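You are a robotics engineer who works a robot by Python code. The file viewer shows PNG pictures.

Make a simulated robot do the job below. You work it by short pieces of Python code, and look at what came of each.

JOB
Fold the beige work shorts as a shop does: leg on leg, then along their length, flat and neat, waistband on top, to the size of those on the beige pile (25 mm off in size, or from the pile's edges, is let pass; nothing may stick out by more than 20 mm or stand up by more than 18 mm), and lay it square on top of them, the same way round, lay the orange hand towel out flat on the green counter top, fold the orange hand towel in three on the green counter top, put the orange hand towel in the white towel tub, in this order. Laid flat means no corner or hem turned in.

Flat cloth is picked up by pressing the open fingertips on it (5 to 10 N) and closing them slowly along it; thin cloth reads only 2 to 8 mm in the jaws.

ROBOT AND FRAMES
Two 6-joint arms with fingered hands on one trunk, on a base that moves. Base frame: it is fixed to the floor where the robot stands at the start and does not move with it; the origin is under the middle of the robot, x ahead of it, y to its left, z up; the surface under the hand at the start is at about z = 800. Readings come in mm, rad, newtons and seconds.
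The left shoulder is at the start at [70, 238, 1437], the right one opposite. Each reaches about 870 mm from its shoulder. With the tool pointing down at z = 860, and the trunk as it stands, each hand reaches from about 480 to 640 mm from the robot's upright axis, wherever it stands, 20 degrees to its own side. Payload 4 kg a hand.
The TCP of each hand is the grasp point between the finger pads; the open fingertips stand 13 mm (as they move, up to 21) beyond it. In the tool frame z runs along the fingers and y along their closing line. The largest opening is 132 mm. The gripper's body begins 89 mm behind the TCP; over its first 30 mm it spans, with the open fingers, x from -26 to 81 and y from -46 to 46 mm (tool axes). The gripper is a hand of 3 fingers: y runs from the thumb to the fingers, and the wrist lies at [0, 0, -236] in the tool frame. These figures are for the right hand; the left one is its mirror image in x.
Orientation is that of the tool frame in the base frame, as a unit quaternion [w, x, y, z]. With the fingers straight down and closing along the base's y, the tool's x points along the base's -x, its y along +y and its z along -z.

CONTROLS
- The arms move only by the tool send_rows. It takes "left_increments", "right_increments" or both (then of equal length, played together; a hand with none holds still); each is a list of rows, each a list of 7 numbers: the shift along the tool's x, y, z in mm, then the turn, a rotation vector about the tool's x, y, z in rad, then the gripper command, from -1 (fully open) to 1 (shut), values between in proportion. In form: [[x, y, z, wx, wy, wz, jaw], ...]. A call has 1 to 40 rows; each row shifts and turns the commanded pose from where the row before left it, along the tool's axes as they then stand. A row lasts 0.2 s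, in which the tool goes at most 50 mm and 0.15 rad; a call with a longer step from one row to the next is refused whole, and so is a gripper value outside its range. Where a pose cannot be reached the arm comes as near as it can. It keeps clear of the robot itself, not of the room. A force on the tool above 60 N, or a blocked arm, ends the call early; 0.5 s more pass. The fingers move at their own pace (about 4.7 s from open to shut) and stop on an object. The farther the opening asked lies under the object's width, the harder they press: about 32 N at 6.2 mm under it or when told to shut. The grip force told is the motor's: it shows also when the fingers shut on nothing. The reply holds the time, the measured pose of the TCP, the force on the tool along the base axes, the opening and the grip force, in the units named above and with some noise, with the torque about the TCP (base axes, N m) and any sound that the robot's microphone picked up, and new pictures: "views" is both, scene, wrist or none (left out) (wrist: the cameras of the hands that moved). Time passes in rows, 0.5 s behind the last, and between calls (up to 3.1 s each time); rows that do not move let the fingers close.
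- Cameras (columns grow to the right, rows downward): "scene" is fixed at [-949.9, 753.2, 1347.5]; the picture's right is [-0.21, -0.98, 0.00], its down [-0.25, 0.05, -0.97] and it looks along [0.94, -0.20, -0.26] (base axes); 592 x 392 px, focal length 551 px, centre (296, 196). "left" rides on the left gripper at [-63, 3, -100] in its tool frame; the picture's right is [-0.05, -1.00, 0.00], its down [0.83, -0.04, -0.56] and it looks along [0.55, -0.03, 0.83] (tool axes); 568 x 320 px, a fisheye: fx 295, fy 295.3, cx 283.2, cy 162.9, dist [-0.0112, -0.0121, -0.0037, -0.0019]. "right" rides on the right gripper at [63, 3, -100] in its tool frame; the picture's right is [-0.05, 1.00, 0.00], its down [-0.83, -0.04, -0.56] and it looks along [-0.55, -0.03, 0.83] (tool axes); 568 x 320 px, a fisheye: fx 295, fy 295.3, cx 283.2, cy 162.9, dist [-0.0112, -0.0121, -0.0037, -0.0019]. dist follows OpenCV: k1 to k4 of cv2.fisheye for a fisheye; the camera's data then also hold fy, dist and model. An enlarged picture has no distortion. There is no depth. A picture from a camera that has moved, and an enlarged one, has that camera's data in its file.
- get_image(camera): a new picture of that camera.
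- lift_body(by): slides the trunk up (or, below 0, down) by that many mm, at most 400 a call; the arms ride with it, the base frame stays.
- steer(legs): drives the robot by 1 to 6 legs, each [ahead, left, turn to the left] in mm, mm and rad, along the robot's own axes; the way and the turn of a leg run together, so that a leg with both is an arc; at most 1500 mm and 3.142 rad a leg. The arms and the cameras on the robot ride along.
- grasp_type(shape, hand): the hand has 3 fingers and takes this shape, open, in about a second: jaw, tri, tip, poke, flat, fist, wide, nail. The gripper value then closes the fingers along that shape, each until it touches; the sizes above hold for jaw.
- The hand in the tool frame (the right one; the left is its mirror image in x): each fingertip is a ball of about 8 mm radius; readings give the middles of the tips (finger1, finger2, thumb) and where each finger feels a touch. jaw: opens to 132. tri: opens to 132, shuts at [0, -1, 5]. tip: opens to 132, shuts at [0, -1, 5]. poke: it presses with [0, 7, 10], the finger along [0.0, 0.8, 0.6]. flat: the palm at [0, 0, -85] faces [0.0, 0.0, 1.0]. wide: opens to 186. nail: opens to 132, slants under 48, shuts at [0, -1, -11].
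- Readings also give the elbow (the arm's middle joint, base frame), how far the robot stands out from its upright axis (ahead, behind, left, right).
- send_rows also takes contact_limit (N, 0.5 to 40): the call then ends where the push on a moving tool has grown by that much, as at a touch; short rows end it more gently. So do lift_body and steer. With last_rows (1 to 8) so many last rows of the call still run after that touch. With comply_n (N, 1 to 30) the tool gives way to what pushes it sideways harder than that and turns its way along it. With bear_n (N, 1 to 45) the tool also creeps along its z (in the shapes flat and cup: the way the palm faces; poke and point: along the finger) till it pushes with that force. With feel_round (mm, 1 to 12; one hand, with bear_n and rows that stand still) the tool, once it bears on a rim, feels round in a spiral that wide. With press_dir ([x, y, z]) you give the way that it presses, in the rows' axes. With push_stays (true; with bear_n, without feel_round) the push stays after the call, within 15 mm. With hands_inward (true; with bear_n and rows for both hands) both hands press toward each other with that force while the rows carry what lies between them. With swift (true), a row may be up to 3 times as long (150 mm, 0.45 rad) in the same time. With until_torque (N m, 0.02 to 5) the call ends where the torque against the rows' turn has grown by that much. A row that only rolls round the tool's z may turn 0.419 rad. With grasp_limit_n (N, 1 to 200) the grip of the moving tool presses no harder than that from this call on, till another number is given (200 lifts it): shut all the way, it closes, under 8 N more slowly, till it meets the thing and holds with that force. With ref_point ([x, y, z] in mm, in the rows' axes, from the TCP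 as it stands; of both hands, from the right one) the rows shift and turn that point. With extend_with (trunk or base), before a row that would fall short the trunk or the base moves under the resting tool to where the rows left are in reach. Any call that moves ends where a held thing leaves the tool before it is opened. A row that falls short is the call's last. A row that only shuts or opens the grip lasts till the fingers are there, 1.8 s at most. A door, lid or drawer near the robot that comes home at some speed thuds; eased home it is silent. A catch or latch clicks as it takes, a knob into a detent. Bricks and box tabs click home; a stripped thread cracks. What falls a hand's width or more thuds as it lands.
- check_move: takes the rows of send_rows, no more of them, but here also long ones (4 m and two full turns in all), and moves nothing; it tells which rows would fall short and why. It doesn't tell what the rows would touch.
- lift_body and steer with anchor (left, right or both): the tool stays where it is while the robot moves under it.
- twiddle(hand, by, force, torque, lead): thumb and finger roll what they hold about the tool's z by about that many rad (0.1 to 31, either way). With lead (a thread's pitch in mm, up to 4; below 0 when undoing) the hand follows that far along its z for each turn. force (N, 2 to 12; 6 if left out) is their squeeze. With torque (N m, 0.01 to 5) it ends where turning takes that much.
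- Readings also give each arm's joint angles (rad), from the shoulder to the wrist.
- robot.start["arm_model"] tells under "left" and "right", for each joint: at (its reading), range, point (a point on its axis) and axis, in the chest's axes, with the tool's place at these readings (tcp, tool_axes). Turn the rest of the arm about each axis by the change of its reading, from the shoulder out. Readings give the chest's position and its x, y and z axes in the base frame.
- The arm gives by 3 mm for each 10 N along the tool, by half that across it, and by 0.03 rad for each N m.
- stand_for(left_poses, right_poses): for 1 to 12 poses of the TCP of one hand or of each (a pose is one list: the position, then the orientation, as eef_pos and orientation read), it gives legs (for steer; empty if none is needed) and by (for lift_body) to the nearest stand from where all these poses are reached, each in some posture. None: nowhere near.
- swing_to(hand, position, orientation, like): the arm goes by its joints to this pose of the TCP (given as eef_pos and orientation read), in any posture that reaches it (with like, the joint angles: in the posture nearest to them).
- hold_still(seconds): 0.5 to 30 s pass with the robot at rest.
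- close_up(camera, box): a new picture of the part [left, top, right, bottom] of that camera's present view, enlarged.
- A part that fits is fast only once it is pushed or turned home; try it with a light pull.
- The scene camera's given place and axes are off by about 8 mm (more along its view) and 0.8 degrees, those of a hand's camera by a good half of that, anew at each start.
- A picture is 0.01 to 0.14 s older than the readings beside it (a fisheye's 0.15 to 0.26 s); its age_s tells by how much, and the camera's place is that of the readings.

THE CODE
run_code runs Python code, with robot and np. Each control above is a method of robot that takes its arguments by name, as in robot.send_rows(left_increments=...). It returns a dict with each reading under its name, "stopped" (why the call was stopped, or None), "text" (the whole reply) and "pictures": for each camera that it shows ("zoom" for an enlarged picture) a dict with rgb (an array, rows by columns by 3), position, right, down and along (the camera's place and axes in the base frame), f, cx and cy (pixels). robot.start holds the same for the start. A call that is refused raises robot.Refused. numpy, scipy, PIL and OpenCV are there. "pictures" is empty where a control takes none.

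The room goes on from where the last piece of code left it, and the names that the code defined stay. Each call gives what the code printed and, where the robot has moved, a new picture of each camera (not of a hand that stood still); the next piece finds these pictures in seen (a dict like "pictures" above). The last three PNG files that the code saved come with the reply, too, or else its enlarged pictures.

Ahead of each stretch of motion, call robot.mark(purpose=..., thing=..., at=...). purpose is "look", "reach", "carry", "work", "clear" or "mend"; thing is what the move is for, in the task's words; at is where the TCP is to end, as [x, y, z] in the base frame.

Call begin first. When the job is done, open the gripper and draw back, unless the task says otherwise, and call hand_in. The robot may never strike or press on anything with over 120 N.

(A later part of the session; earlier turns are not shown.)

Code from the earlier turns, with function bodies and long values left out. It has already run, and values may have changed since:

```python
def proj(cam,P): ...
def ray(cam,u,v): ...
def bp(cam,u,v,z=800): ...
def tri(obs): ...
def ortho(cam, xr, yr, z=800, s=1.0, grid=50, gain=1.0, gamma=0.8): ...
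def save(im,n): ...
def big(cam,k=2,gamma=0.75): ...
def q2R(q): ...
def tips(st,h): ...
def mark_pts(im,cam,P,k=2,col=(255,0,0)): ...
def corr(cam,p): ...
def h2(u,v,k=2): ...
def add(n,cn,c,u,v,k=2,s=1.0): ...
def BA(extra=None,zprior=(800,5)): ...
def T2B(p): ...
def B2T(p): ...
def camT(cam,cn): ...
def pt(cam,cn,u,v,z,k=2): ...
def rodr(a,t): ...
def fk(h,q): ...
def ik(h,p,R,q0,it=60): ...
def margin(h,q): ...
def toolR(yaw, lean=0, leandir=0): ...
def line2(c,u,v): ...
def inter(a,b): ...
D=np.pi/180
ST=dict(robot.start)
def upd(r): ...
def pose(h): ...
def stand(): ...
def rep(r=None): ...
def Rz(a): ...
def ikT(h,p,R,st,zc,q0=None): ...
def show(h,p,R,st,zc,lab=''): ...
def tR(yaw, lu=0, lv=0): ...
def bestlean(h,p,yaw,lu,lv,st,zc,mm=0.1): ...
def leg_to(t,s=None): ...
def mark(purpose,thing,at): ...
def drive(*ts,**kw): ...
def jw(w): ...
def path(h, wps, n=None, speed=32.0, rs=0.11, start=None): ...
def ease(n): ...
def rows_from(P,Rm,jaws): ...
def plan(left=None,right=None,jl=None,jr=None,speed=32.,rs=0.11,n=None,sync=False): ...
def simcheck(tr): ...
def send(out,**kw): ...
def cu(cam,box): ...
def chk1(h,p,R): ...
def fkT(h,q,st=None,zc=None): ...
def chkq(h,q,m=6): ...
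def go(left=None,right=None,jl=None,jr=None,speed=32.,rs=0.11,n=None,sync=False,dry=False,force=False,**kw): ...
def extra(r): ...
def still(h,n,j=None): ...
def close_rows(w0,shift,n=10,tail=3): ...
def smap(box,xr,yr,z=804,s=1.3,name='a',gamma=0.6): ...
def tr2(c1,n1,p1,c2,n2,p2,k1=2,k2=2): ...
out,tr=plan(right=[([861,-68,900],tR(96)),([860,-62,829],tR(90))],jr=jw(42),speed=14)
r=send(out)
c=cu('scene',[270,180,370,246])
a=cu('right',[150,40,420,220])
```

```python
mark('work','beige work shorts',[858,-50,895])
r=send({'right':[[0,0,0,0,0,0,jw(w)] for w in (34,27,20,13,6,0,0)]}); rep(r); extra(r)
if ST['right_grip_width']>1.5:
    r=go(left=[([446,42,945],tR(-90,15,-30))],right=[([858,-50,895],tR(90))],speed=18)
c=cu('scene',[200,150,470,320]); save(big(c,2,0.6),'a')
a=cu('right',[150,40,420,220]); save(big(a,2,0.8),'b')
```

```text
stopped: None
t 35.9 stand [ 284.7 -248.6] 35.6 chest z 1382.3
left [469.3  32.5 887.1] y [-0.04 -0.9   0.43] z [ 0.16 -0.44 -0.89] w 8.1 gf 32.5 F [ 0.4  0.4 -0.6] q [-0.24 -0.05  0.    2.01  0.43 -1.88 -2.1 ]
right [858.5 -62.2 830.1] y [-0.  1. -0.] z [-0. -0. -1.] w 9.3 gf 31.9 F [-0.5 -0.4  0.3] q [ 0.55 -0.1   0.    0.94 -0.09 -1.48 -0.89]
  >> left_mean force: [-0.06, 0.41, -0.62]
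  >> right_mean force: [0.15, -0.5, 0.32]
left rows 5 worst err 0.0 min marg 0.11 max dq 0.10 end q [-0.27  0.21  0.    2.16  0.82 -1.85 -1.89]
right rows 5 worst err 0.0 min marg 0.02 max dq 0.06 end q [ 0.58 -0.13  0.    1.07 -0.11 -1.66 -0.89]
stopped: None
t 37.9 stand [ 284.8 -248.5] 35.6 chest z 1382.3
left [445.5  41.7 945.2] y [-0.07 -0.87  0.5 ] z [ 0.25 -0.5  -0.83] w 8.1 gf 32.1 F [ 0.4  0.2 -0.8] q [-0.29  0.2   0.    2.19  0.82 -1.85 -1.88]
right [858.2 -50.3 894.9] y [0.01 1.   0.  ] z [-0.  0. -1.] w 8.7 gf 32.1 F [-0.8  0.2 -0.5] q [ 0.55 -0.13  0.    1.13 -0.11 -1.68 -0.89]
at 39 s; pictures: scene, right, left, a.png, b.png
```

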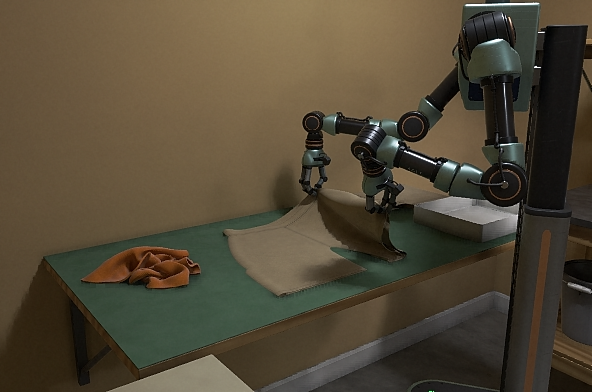

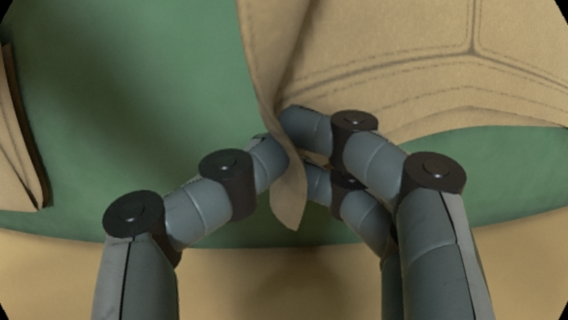

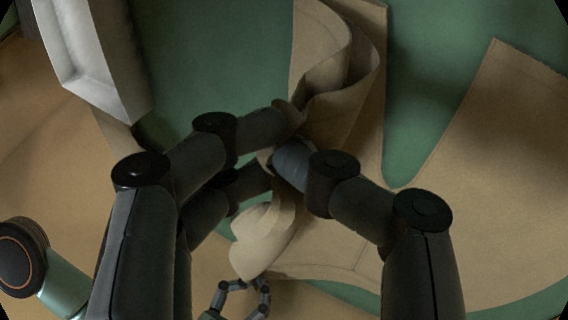

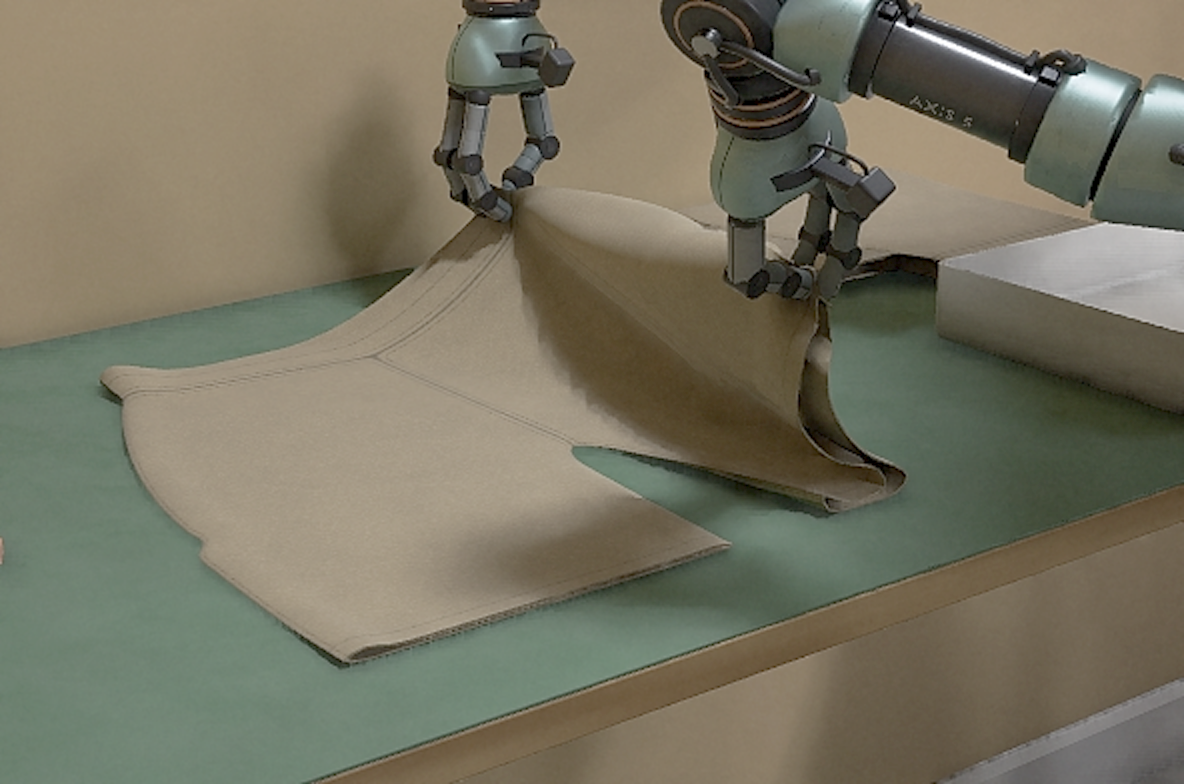

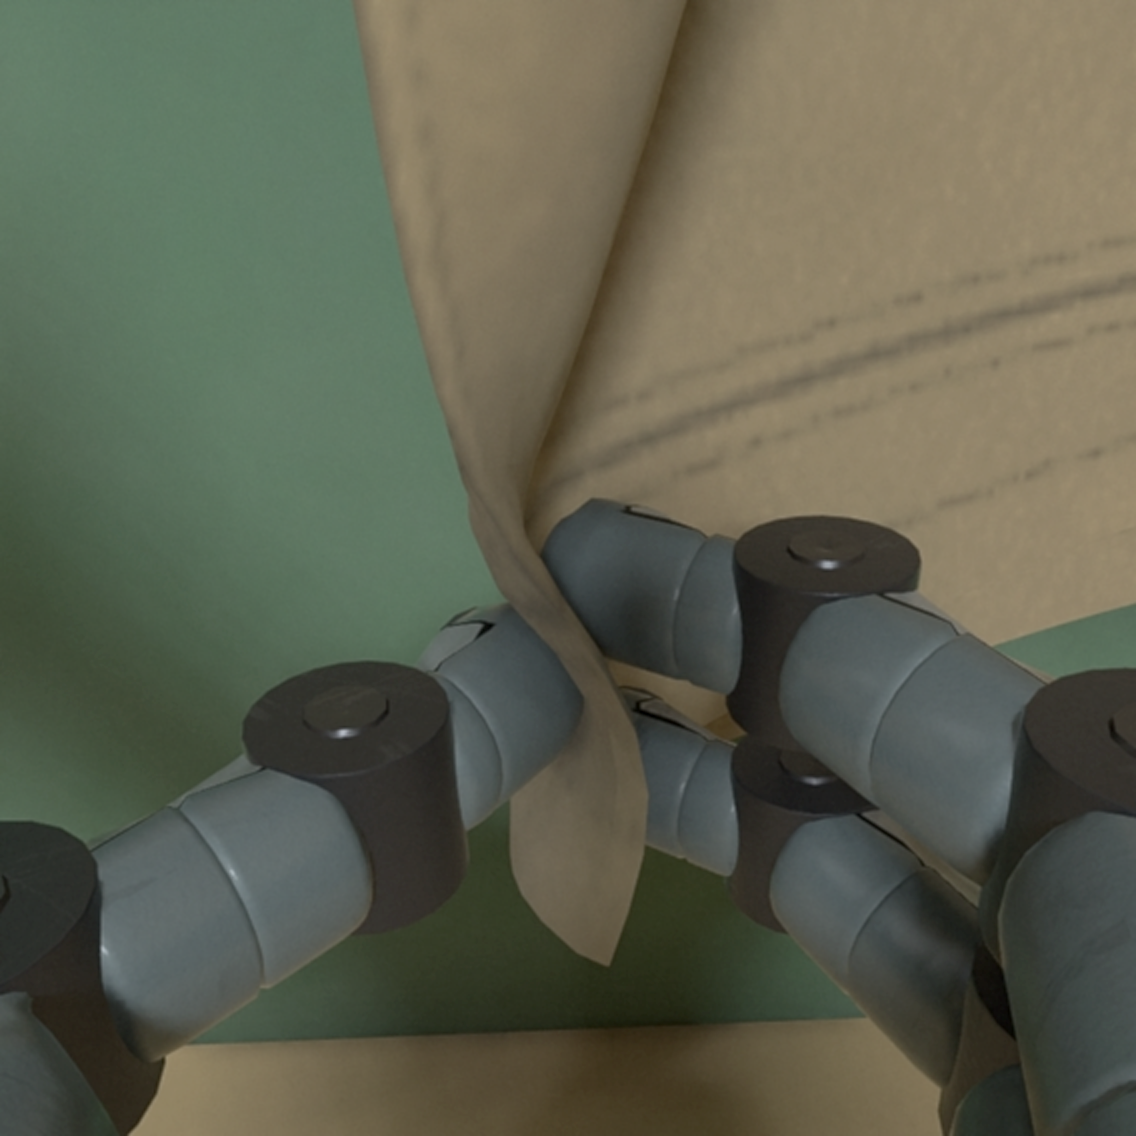

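```python
mark('work','beige work shorts',[858,180,895])
s=stand(); r=drive([s[0],s[1]+230,s[2]]); extra(r)
c=cu('scene',[180,150,450,320]); save(big(c,2,0.6),'a')
a=cu('left',[100,0,500,280]); save(big(a,2,0.8),'b')
b=cu('right',[100,0,500,280]); save(big(b,2,0.8),'c')
```

```text
stopped: None
t 40.9 stand [286.5 -16.3] 35.3 chest z 1382.3
left [446.4 271.1 945. ] y [-0.07 -0.86  0.5 ] z [ 0.24 -0.5  -0.83] w 8.1 gf 31.7 F [ 0.7  0.4 -0.9] q [-0.29  0.2   0.    2.18  0.82 -1.85 -1.88]
right [858.3 175.1 895.2] y [ 0.01  1.   -0.  ] z [ 0. -0. -1.] w 8.7 gf 32.2 F [-0.9 -0.8  0.3] q [ 0.55 -0.13  0.    1.14 -0.12 -1.68 -0.89]
at 41 s; pictures: scene, right, left, a.png, b.png, c.png
```

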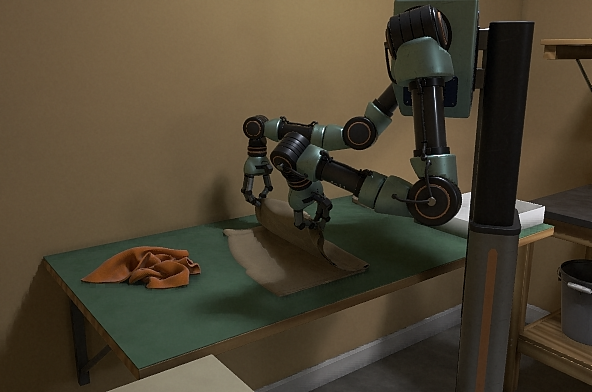

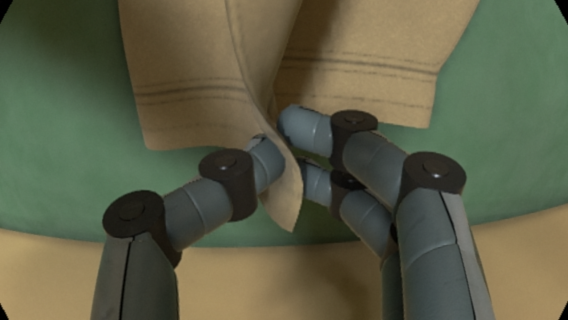

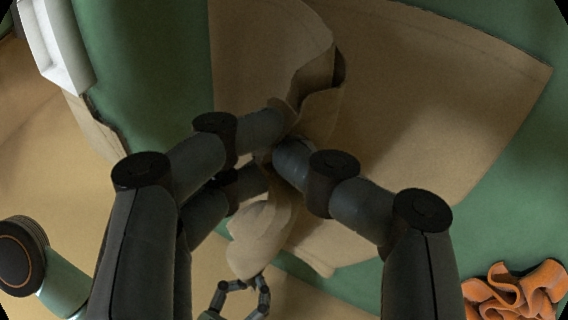

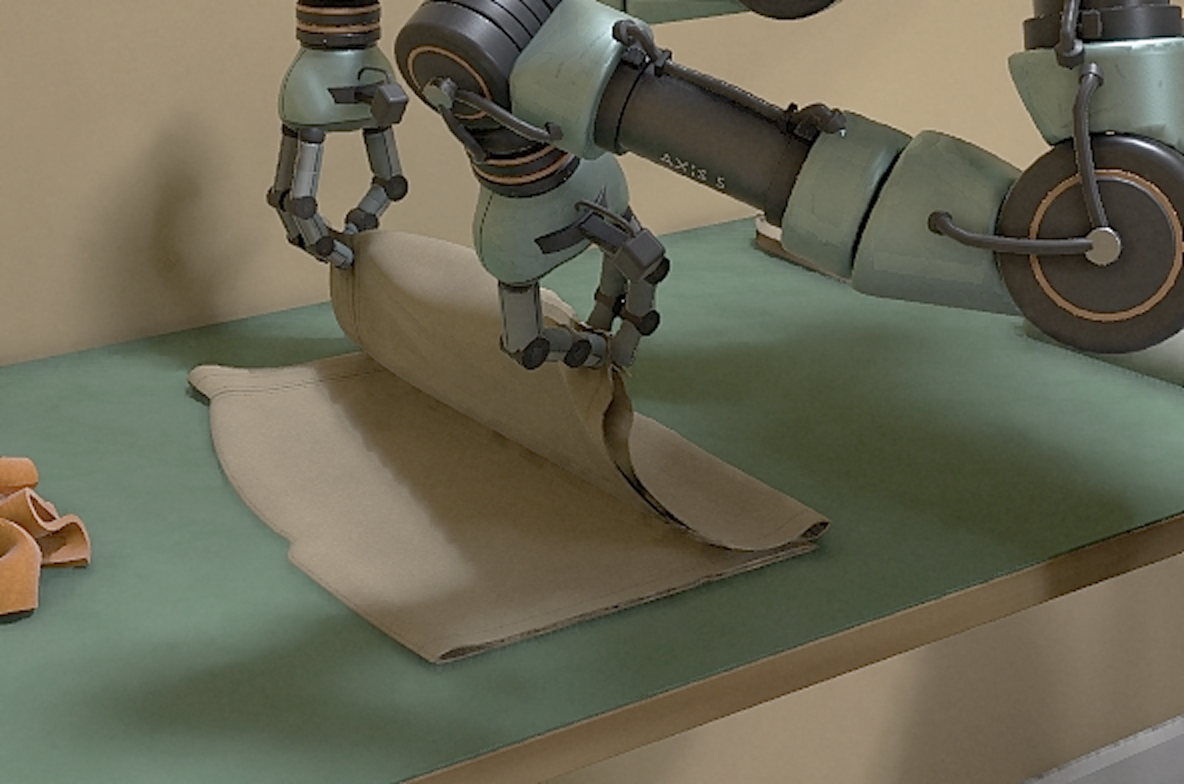

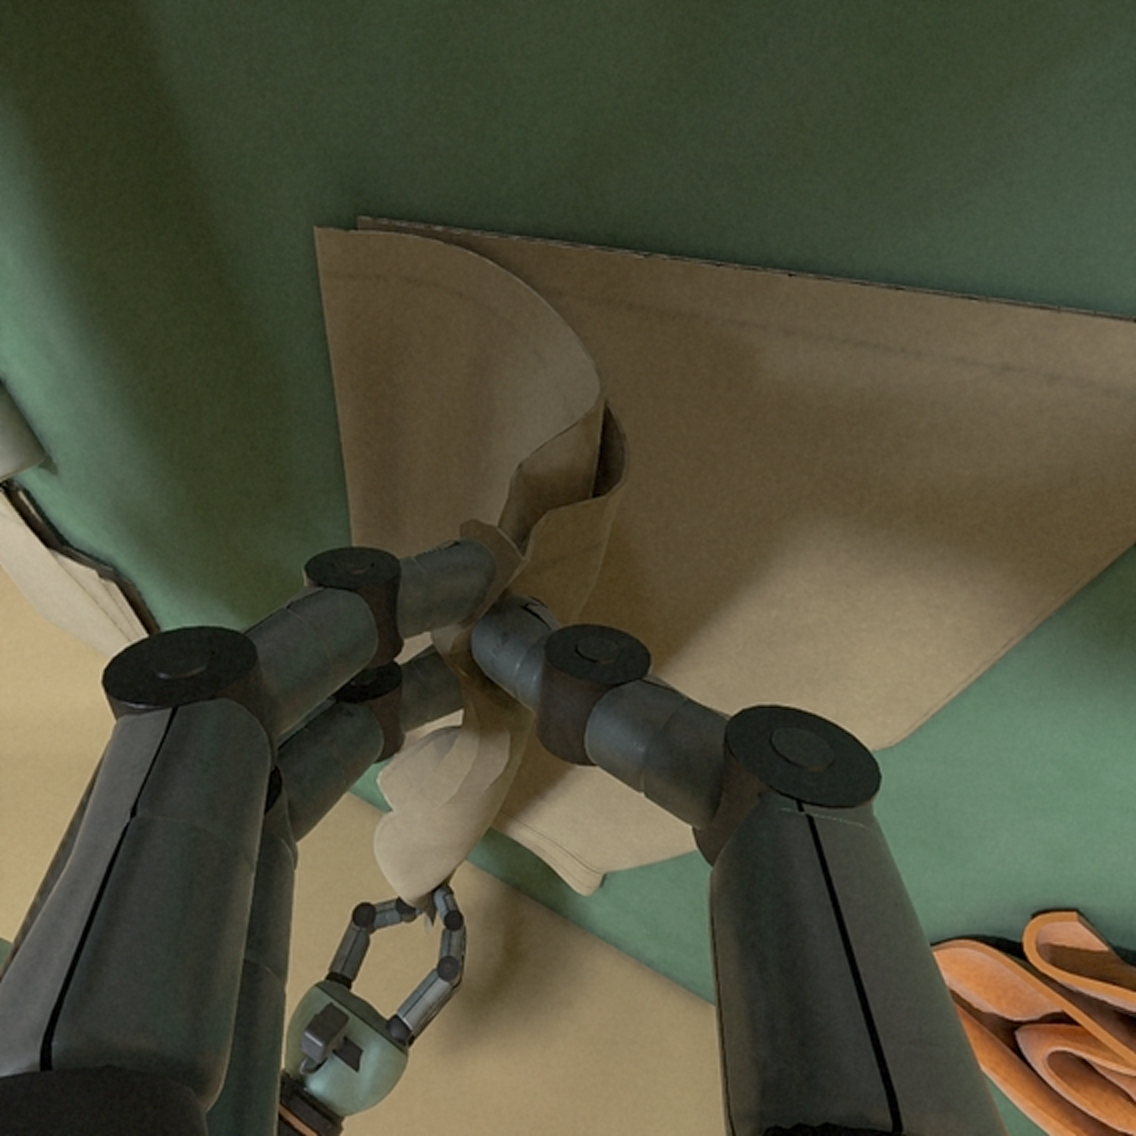

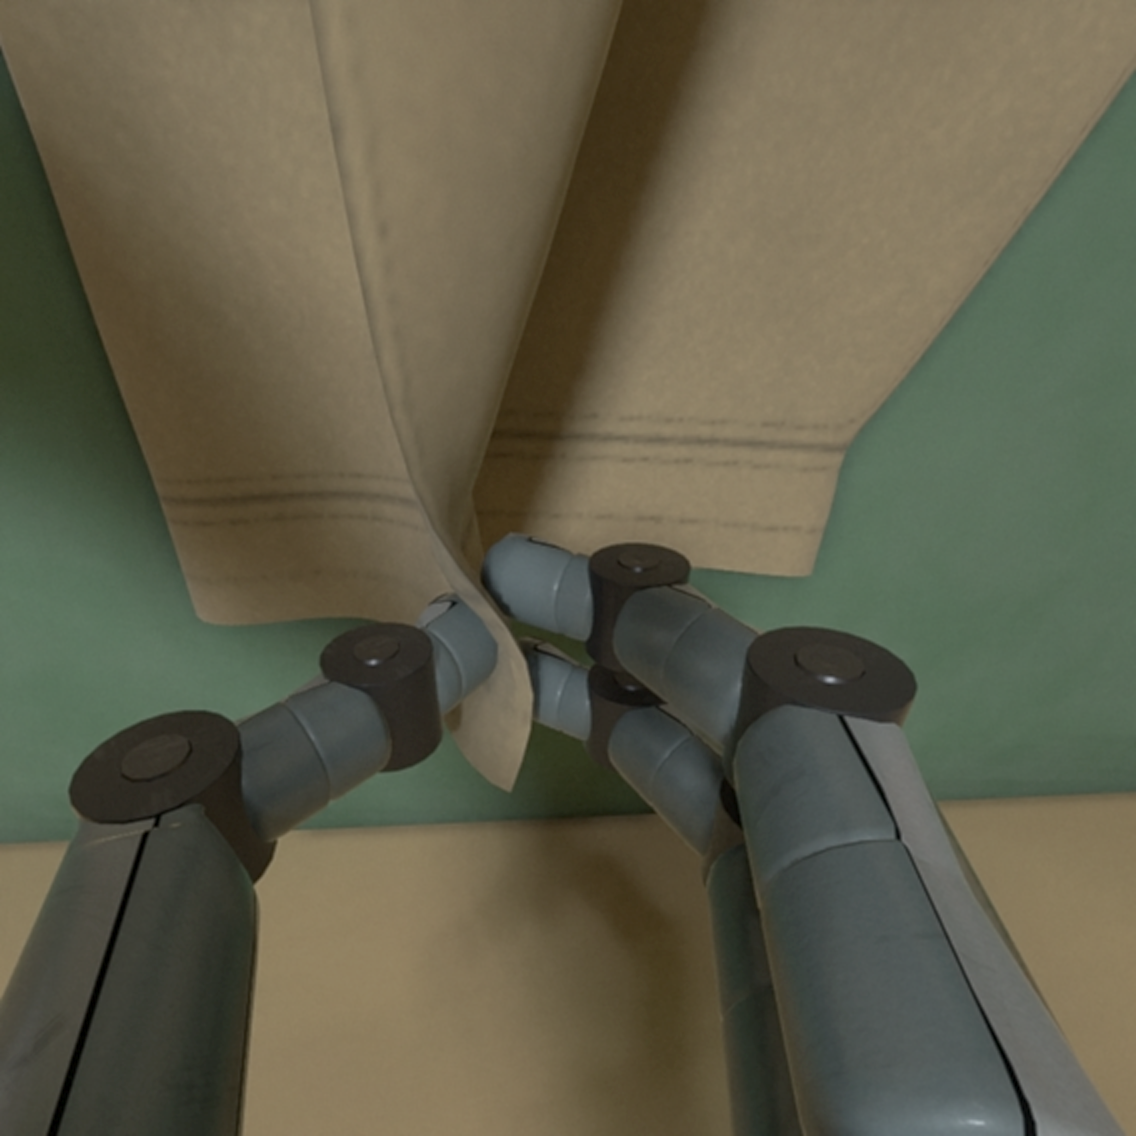

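```python
print('hLo',pt(c,'scene',435,660,805),'hLi',pt(a,'left',358,217,803),'hRi top',pt(a,'left',314,228,812),pt(c,'scene',830,524,812))
print('waistL',pt(b,'right',812,575,815),pt(b,'right',843,452,810),'fold',pt(b,'right',200,620,812),pt(b,'right',160,495,812),pt(b,'right',0,50,812))
print('notch',pt(c,'scene',290,545,805))
```

```text
hLo [416.1 402.6 805. ] hLi [414.8 120.3 803. ] hRi top [418.1 104.3 812. ] [419.1 111.7 812. ]
waistL [891.3 282.4 815. ] [851.9 284.8 810. ] fold [896.8  67.7 812. ] [850.8  70.8 812. ] [750.   73.9 812. ]
notch [597.2 379.8 805. ]
at 41 s; pictures: none, as the robot has not moved
```

```python
mark('work','beige work shorts',[858,227,895])
s=stand(); r=drive([s[0],s[1]+52,s[2]]); extra(r)
c=cu('scene',[180,150,450,320]); save(big(c,2,0.6),'a')
a=cu('left',[100,0,500,280]); save(big(a,2,0.8),'b')
b=cu('right',[100,0,500,280]); save(big(b,2,0.8),'c')
for lv in (0,5,10): show('right',[862,256,822],tR(90,3,lv),stand(),1382,'A')
show('left',[440,362,826],tR(-90,5,-35),stand(),1382,'B')
```

```text
stopped: None
t 42.6 stand [286.8  37.8] 35.0 chest z 1382.3
left [446.8 325.  944.6] y [-0.07 -0.86  0.5 ] z [ 0.24 -0.5  -0.83] w 8.1 gf 32.0 F [ 0.8 -0.  -1. ] q [-0.29  0.2   0.    2.18  0.82 -1.85 -1.88]
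right [858.8 229.8 894.9] y [ 0.01  1.   -0.  ] z [ 0. -0. -1.] w 8.7 gf 32.5 F [-0.6 -0.4 -0.2] q [ 0.55 -0.13  0.    1.14 -0.12 -1.68 -0.89]
A right [862 256 822] err 10.4 marg 0.00 [ 0.67 -0.15  0.    0.68 -0.17 -1.32 -0.82]
A right [862 256 822] err 0.0 marg 0.01 [ 0.59 -0.14  0.    0.81 -0.08 -1.32 -0.87]
A right [862 256 822] err 0.0 marg 0.04 [ 0.53 -0.11  0.    0.91  0.01 -1.3  -0.91]
B left [440 362 826] err 0.0 marg 0.23 [-0.12  0.19  0.    1.63  0.75 -1.78 -2.13]
at 43 s; pictures: scene, right, left, a.png, b.png, c.png
```

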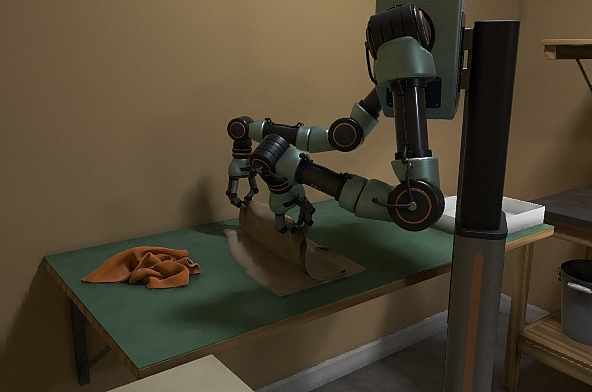

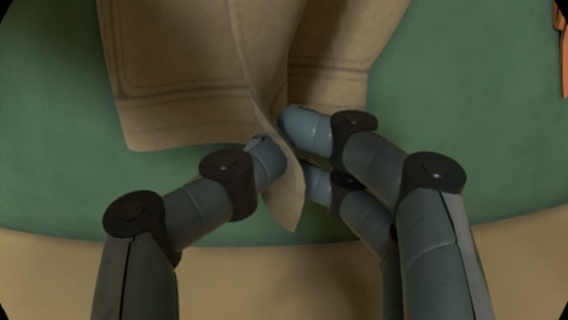

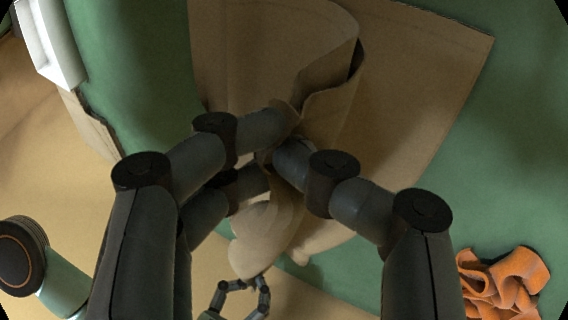

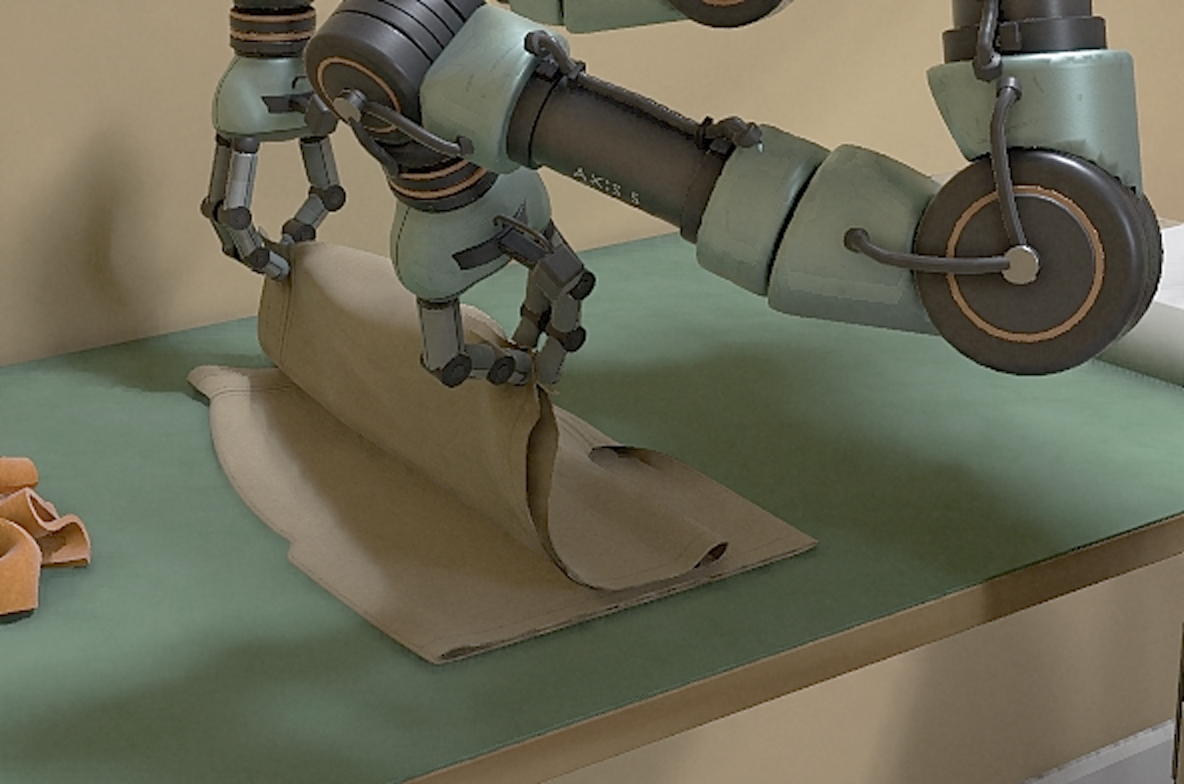

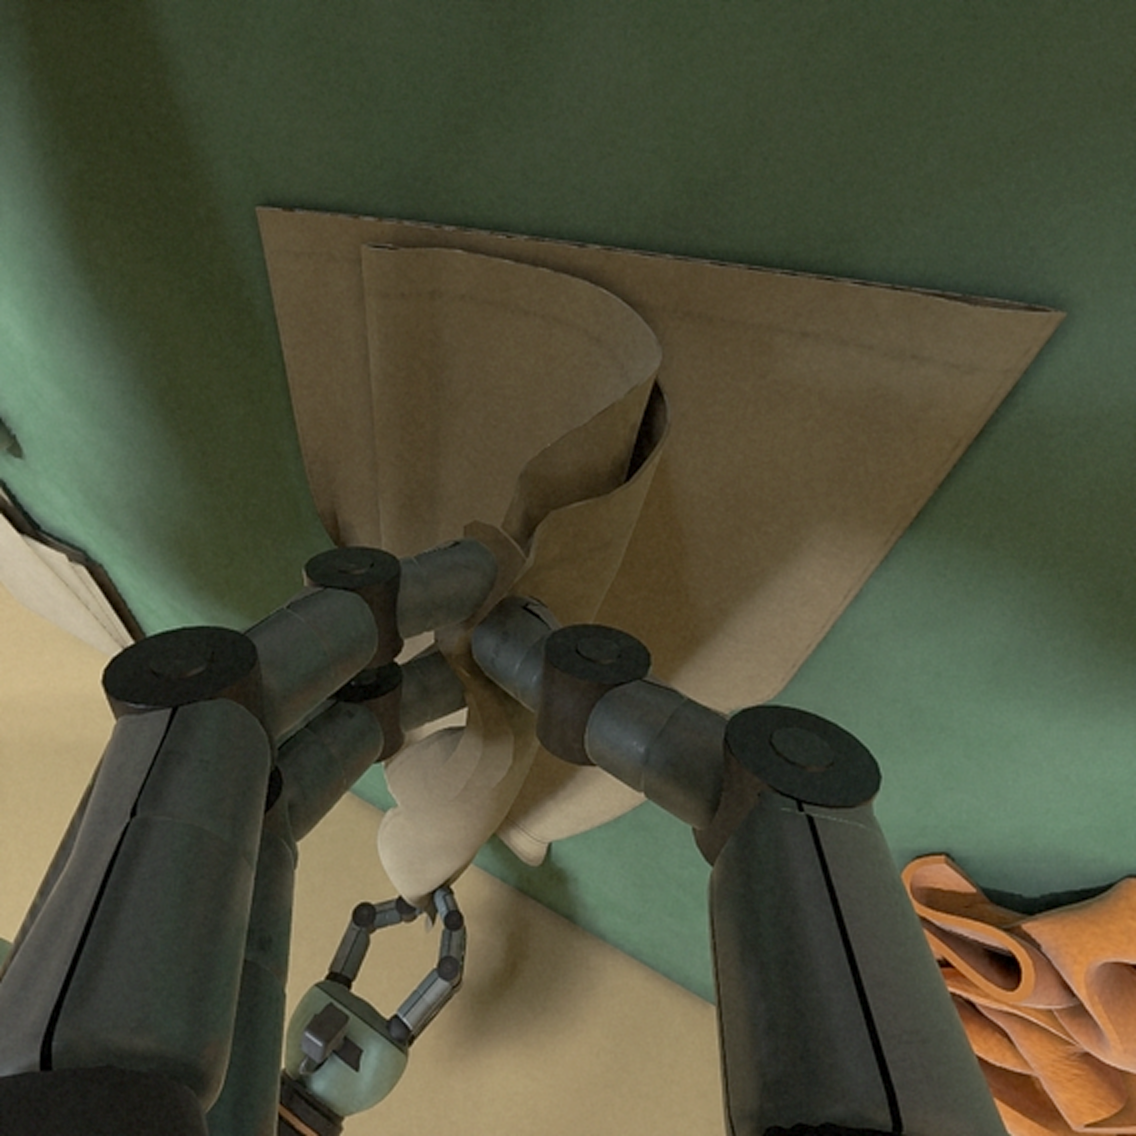

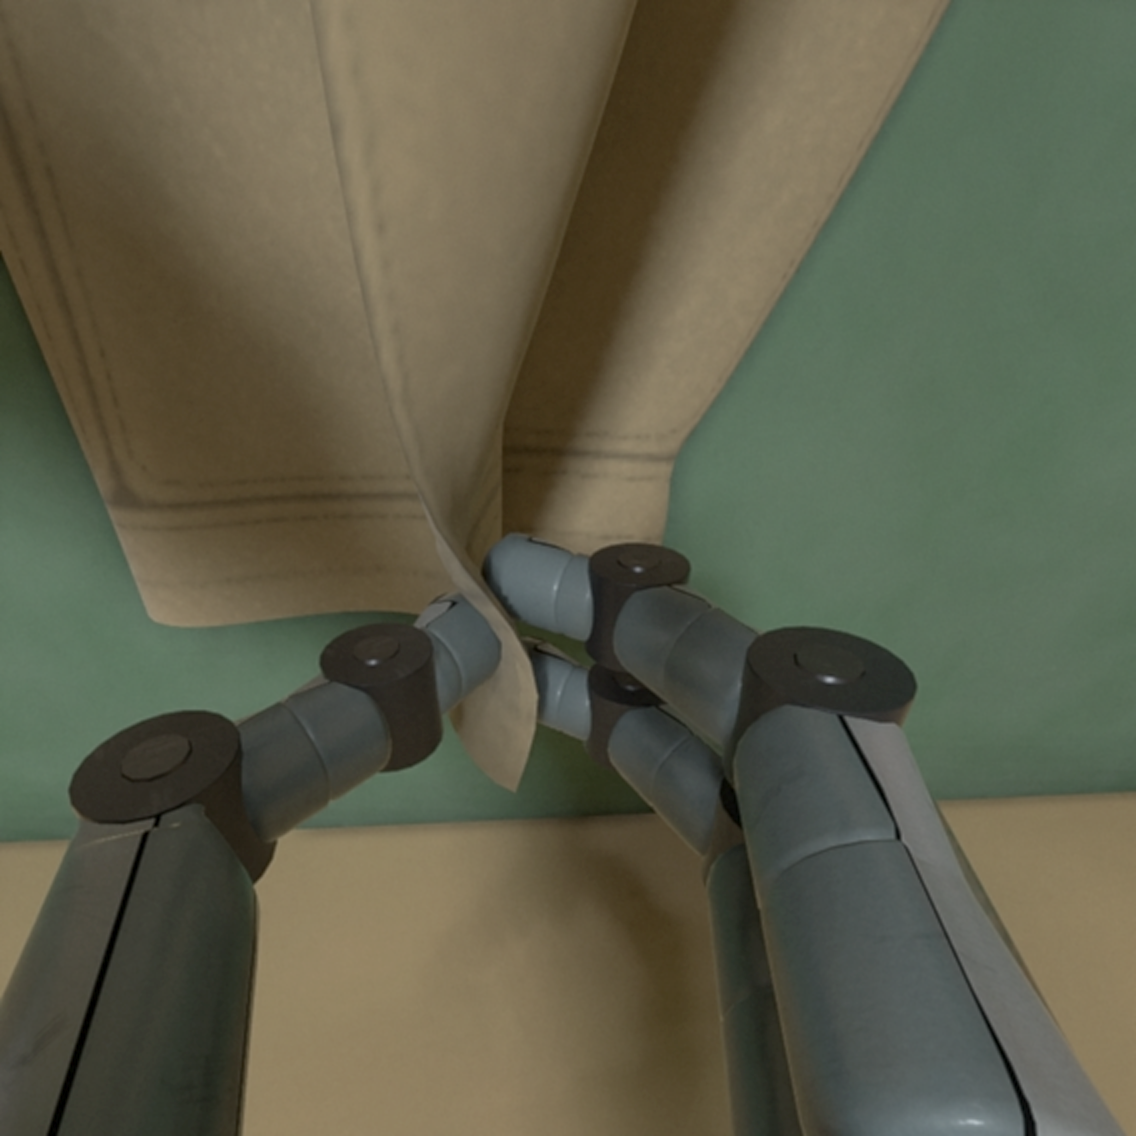

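```python
print('hLo',pt(a,'left',1065,313,805),'hLi',pt(a,'left',256,207,803),'hRi top',pt(a,'left',363,245,812),tr2(a,'left',(363,245),c,'scene',(727,546)))
print('waistL',pt(b,'right',675,458,810),'fold',pt(b,'right',150,615,812),pt(b,'right',105,500,812),pt(b,'right',0,250,812),'seam',pt(b,'right',122,497,816),pt(b,'right',0,120,816))
print('crotch',pt(c,'scene',590,455,812))
d=cu('scene',[280,215,380,300]); save(big(d,2,0.55),'a')
e=cu('left',[150,0,400,160]); save(big(e,2,0.6),'b')
```

```text
hLo [415.3 403.  805. ] hLi [416.6 115.7 803. ] hRi top [421.9 181.  812. ] (array([420.6, 189.8, 818. ]), 2.8)
waistL [850.5 286.9 810. ] fold [894.2 104.1 812. ] [851.8 106.3 812. ] [786.  107.8 812. ] seam [850.  114.8 816. ] [762.6 123.5 816. ]
crotch [597.6 152.3 812. ]
at 43 s; pictures: a.png, b.png
```

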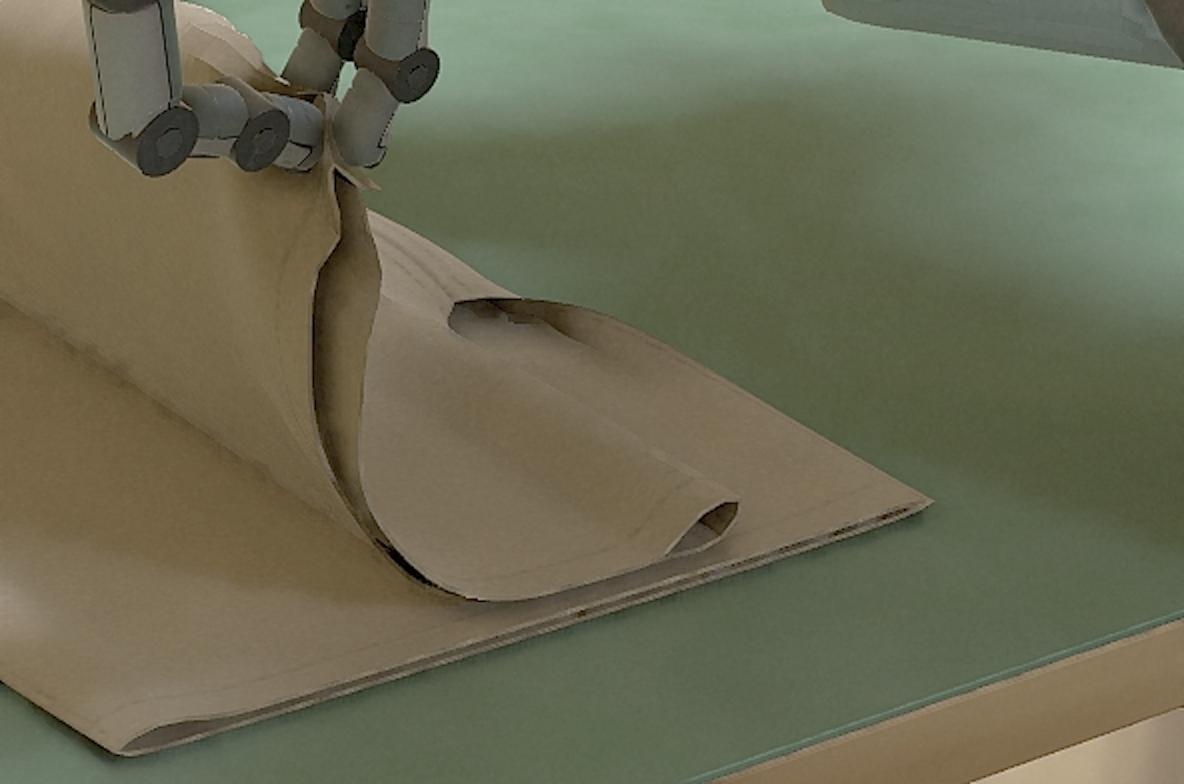

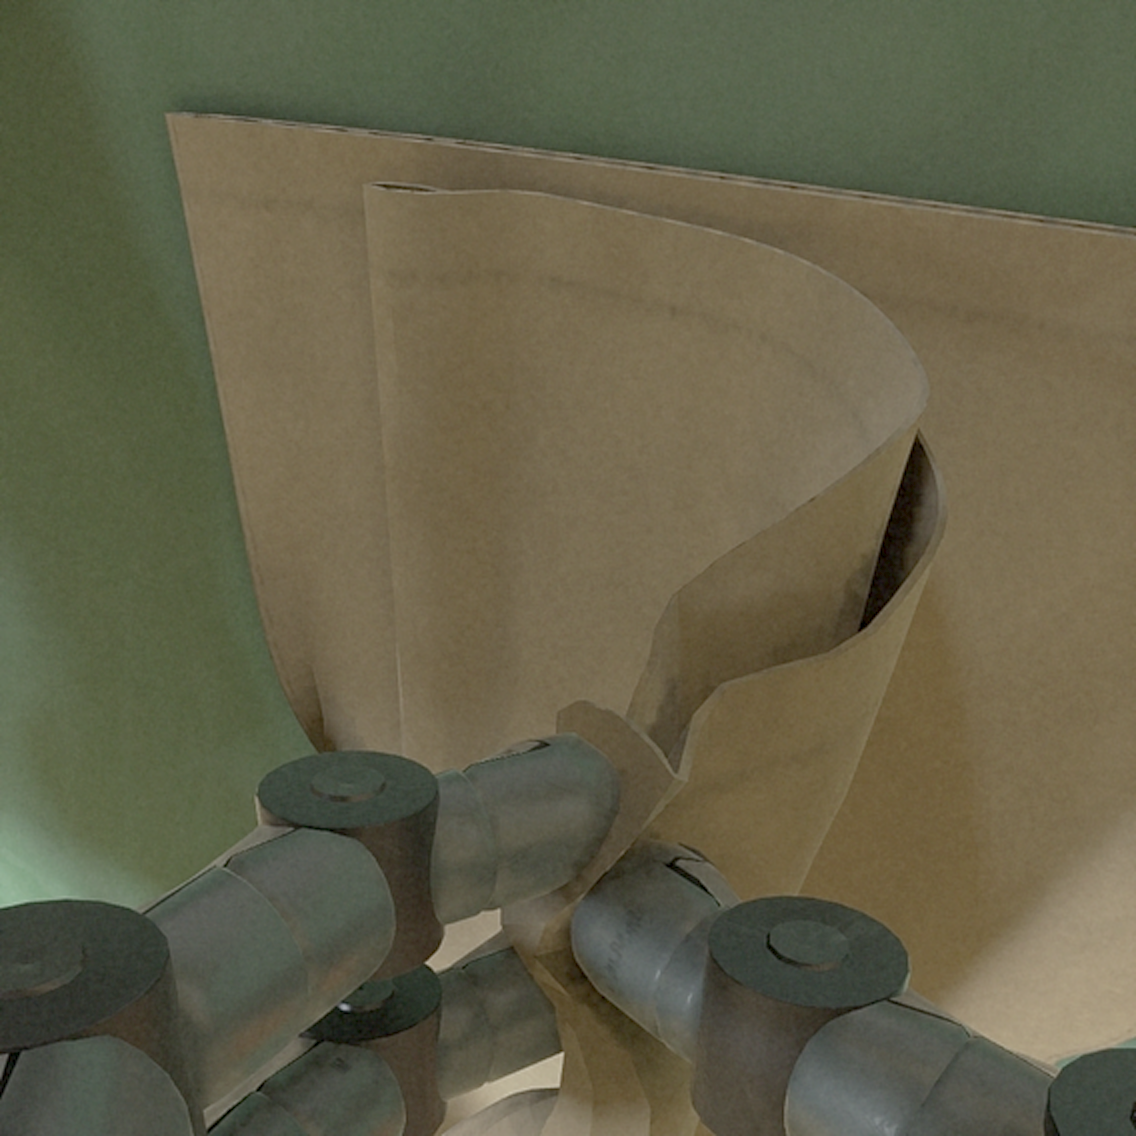

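```python
mark('mend','beige work shorts',[444,285,925])
r=go(left=[([444,285,925],None)],right=[([858,208,882],None)],speed=9)
def look1():
    global a,b,c
    c=cu('scene',[200,190,400,320]); save(big(c,2,0.6),'a')
    a=cu('left',[100,0,500,280]); save(big(a,2,0.7),'b')
    b=cu('right',[100,0,500,280]); save(big(b,2,0.8),'c')
look1()
```

```text
left rows 6 worst err 0.0 min marg 0.16 max dq 0.05 end q [-0.37  0.04  0.    2.19  0.65 -1.85 -2.  ]
right rows 6 worst err 0.0 min marg 0.01 max dq 0.01 end q [ 0.51 -0.11  0.    1.15 -0.1  -1.66 -0.9 ]
stopped: None
t 44.9 stand [286.7  37.5] 35.0 chest z 1382.3
left [444.2 282.6 925.7] y [-0.07 -0.86  0.5 ] z [ 0.24 -0.5  -0.83] w 8.1 gf 31.6 F [ 0.5  0.8 -0.7] q [-0.38  0.01  0.    2.2   0.62 -1.86 -2.02]
right [857.8 206.8 882.2] y [0.01 1.   0.  ] z [ 0.  0. -1.] w 8.7 gf 32.2 F [-0.8 -0.1  0.2] q [ 0.49 -0.1   0.    1.18 -0.09 -1.67 -0.91]
at 45 s; pictures: scene, right, left, a.png, b.png, c.png
```

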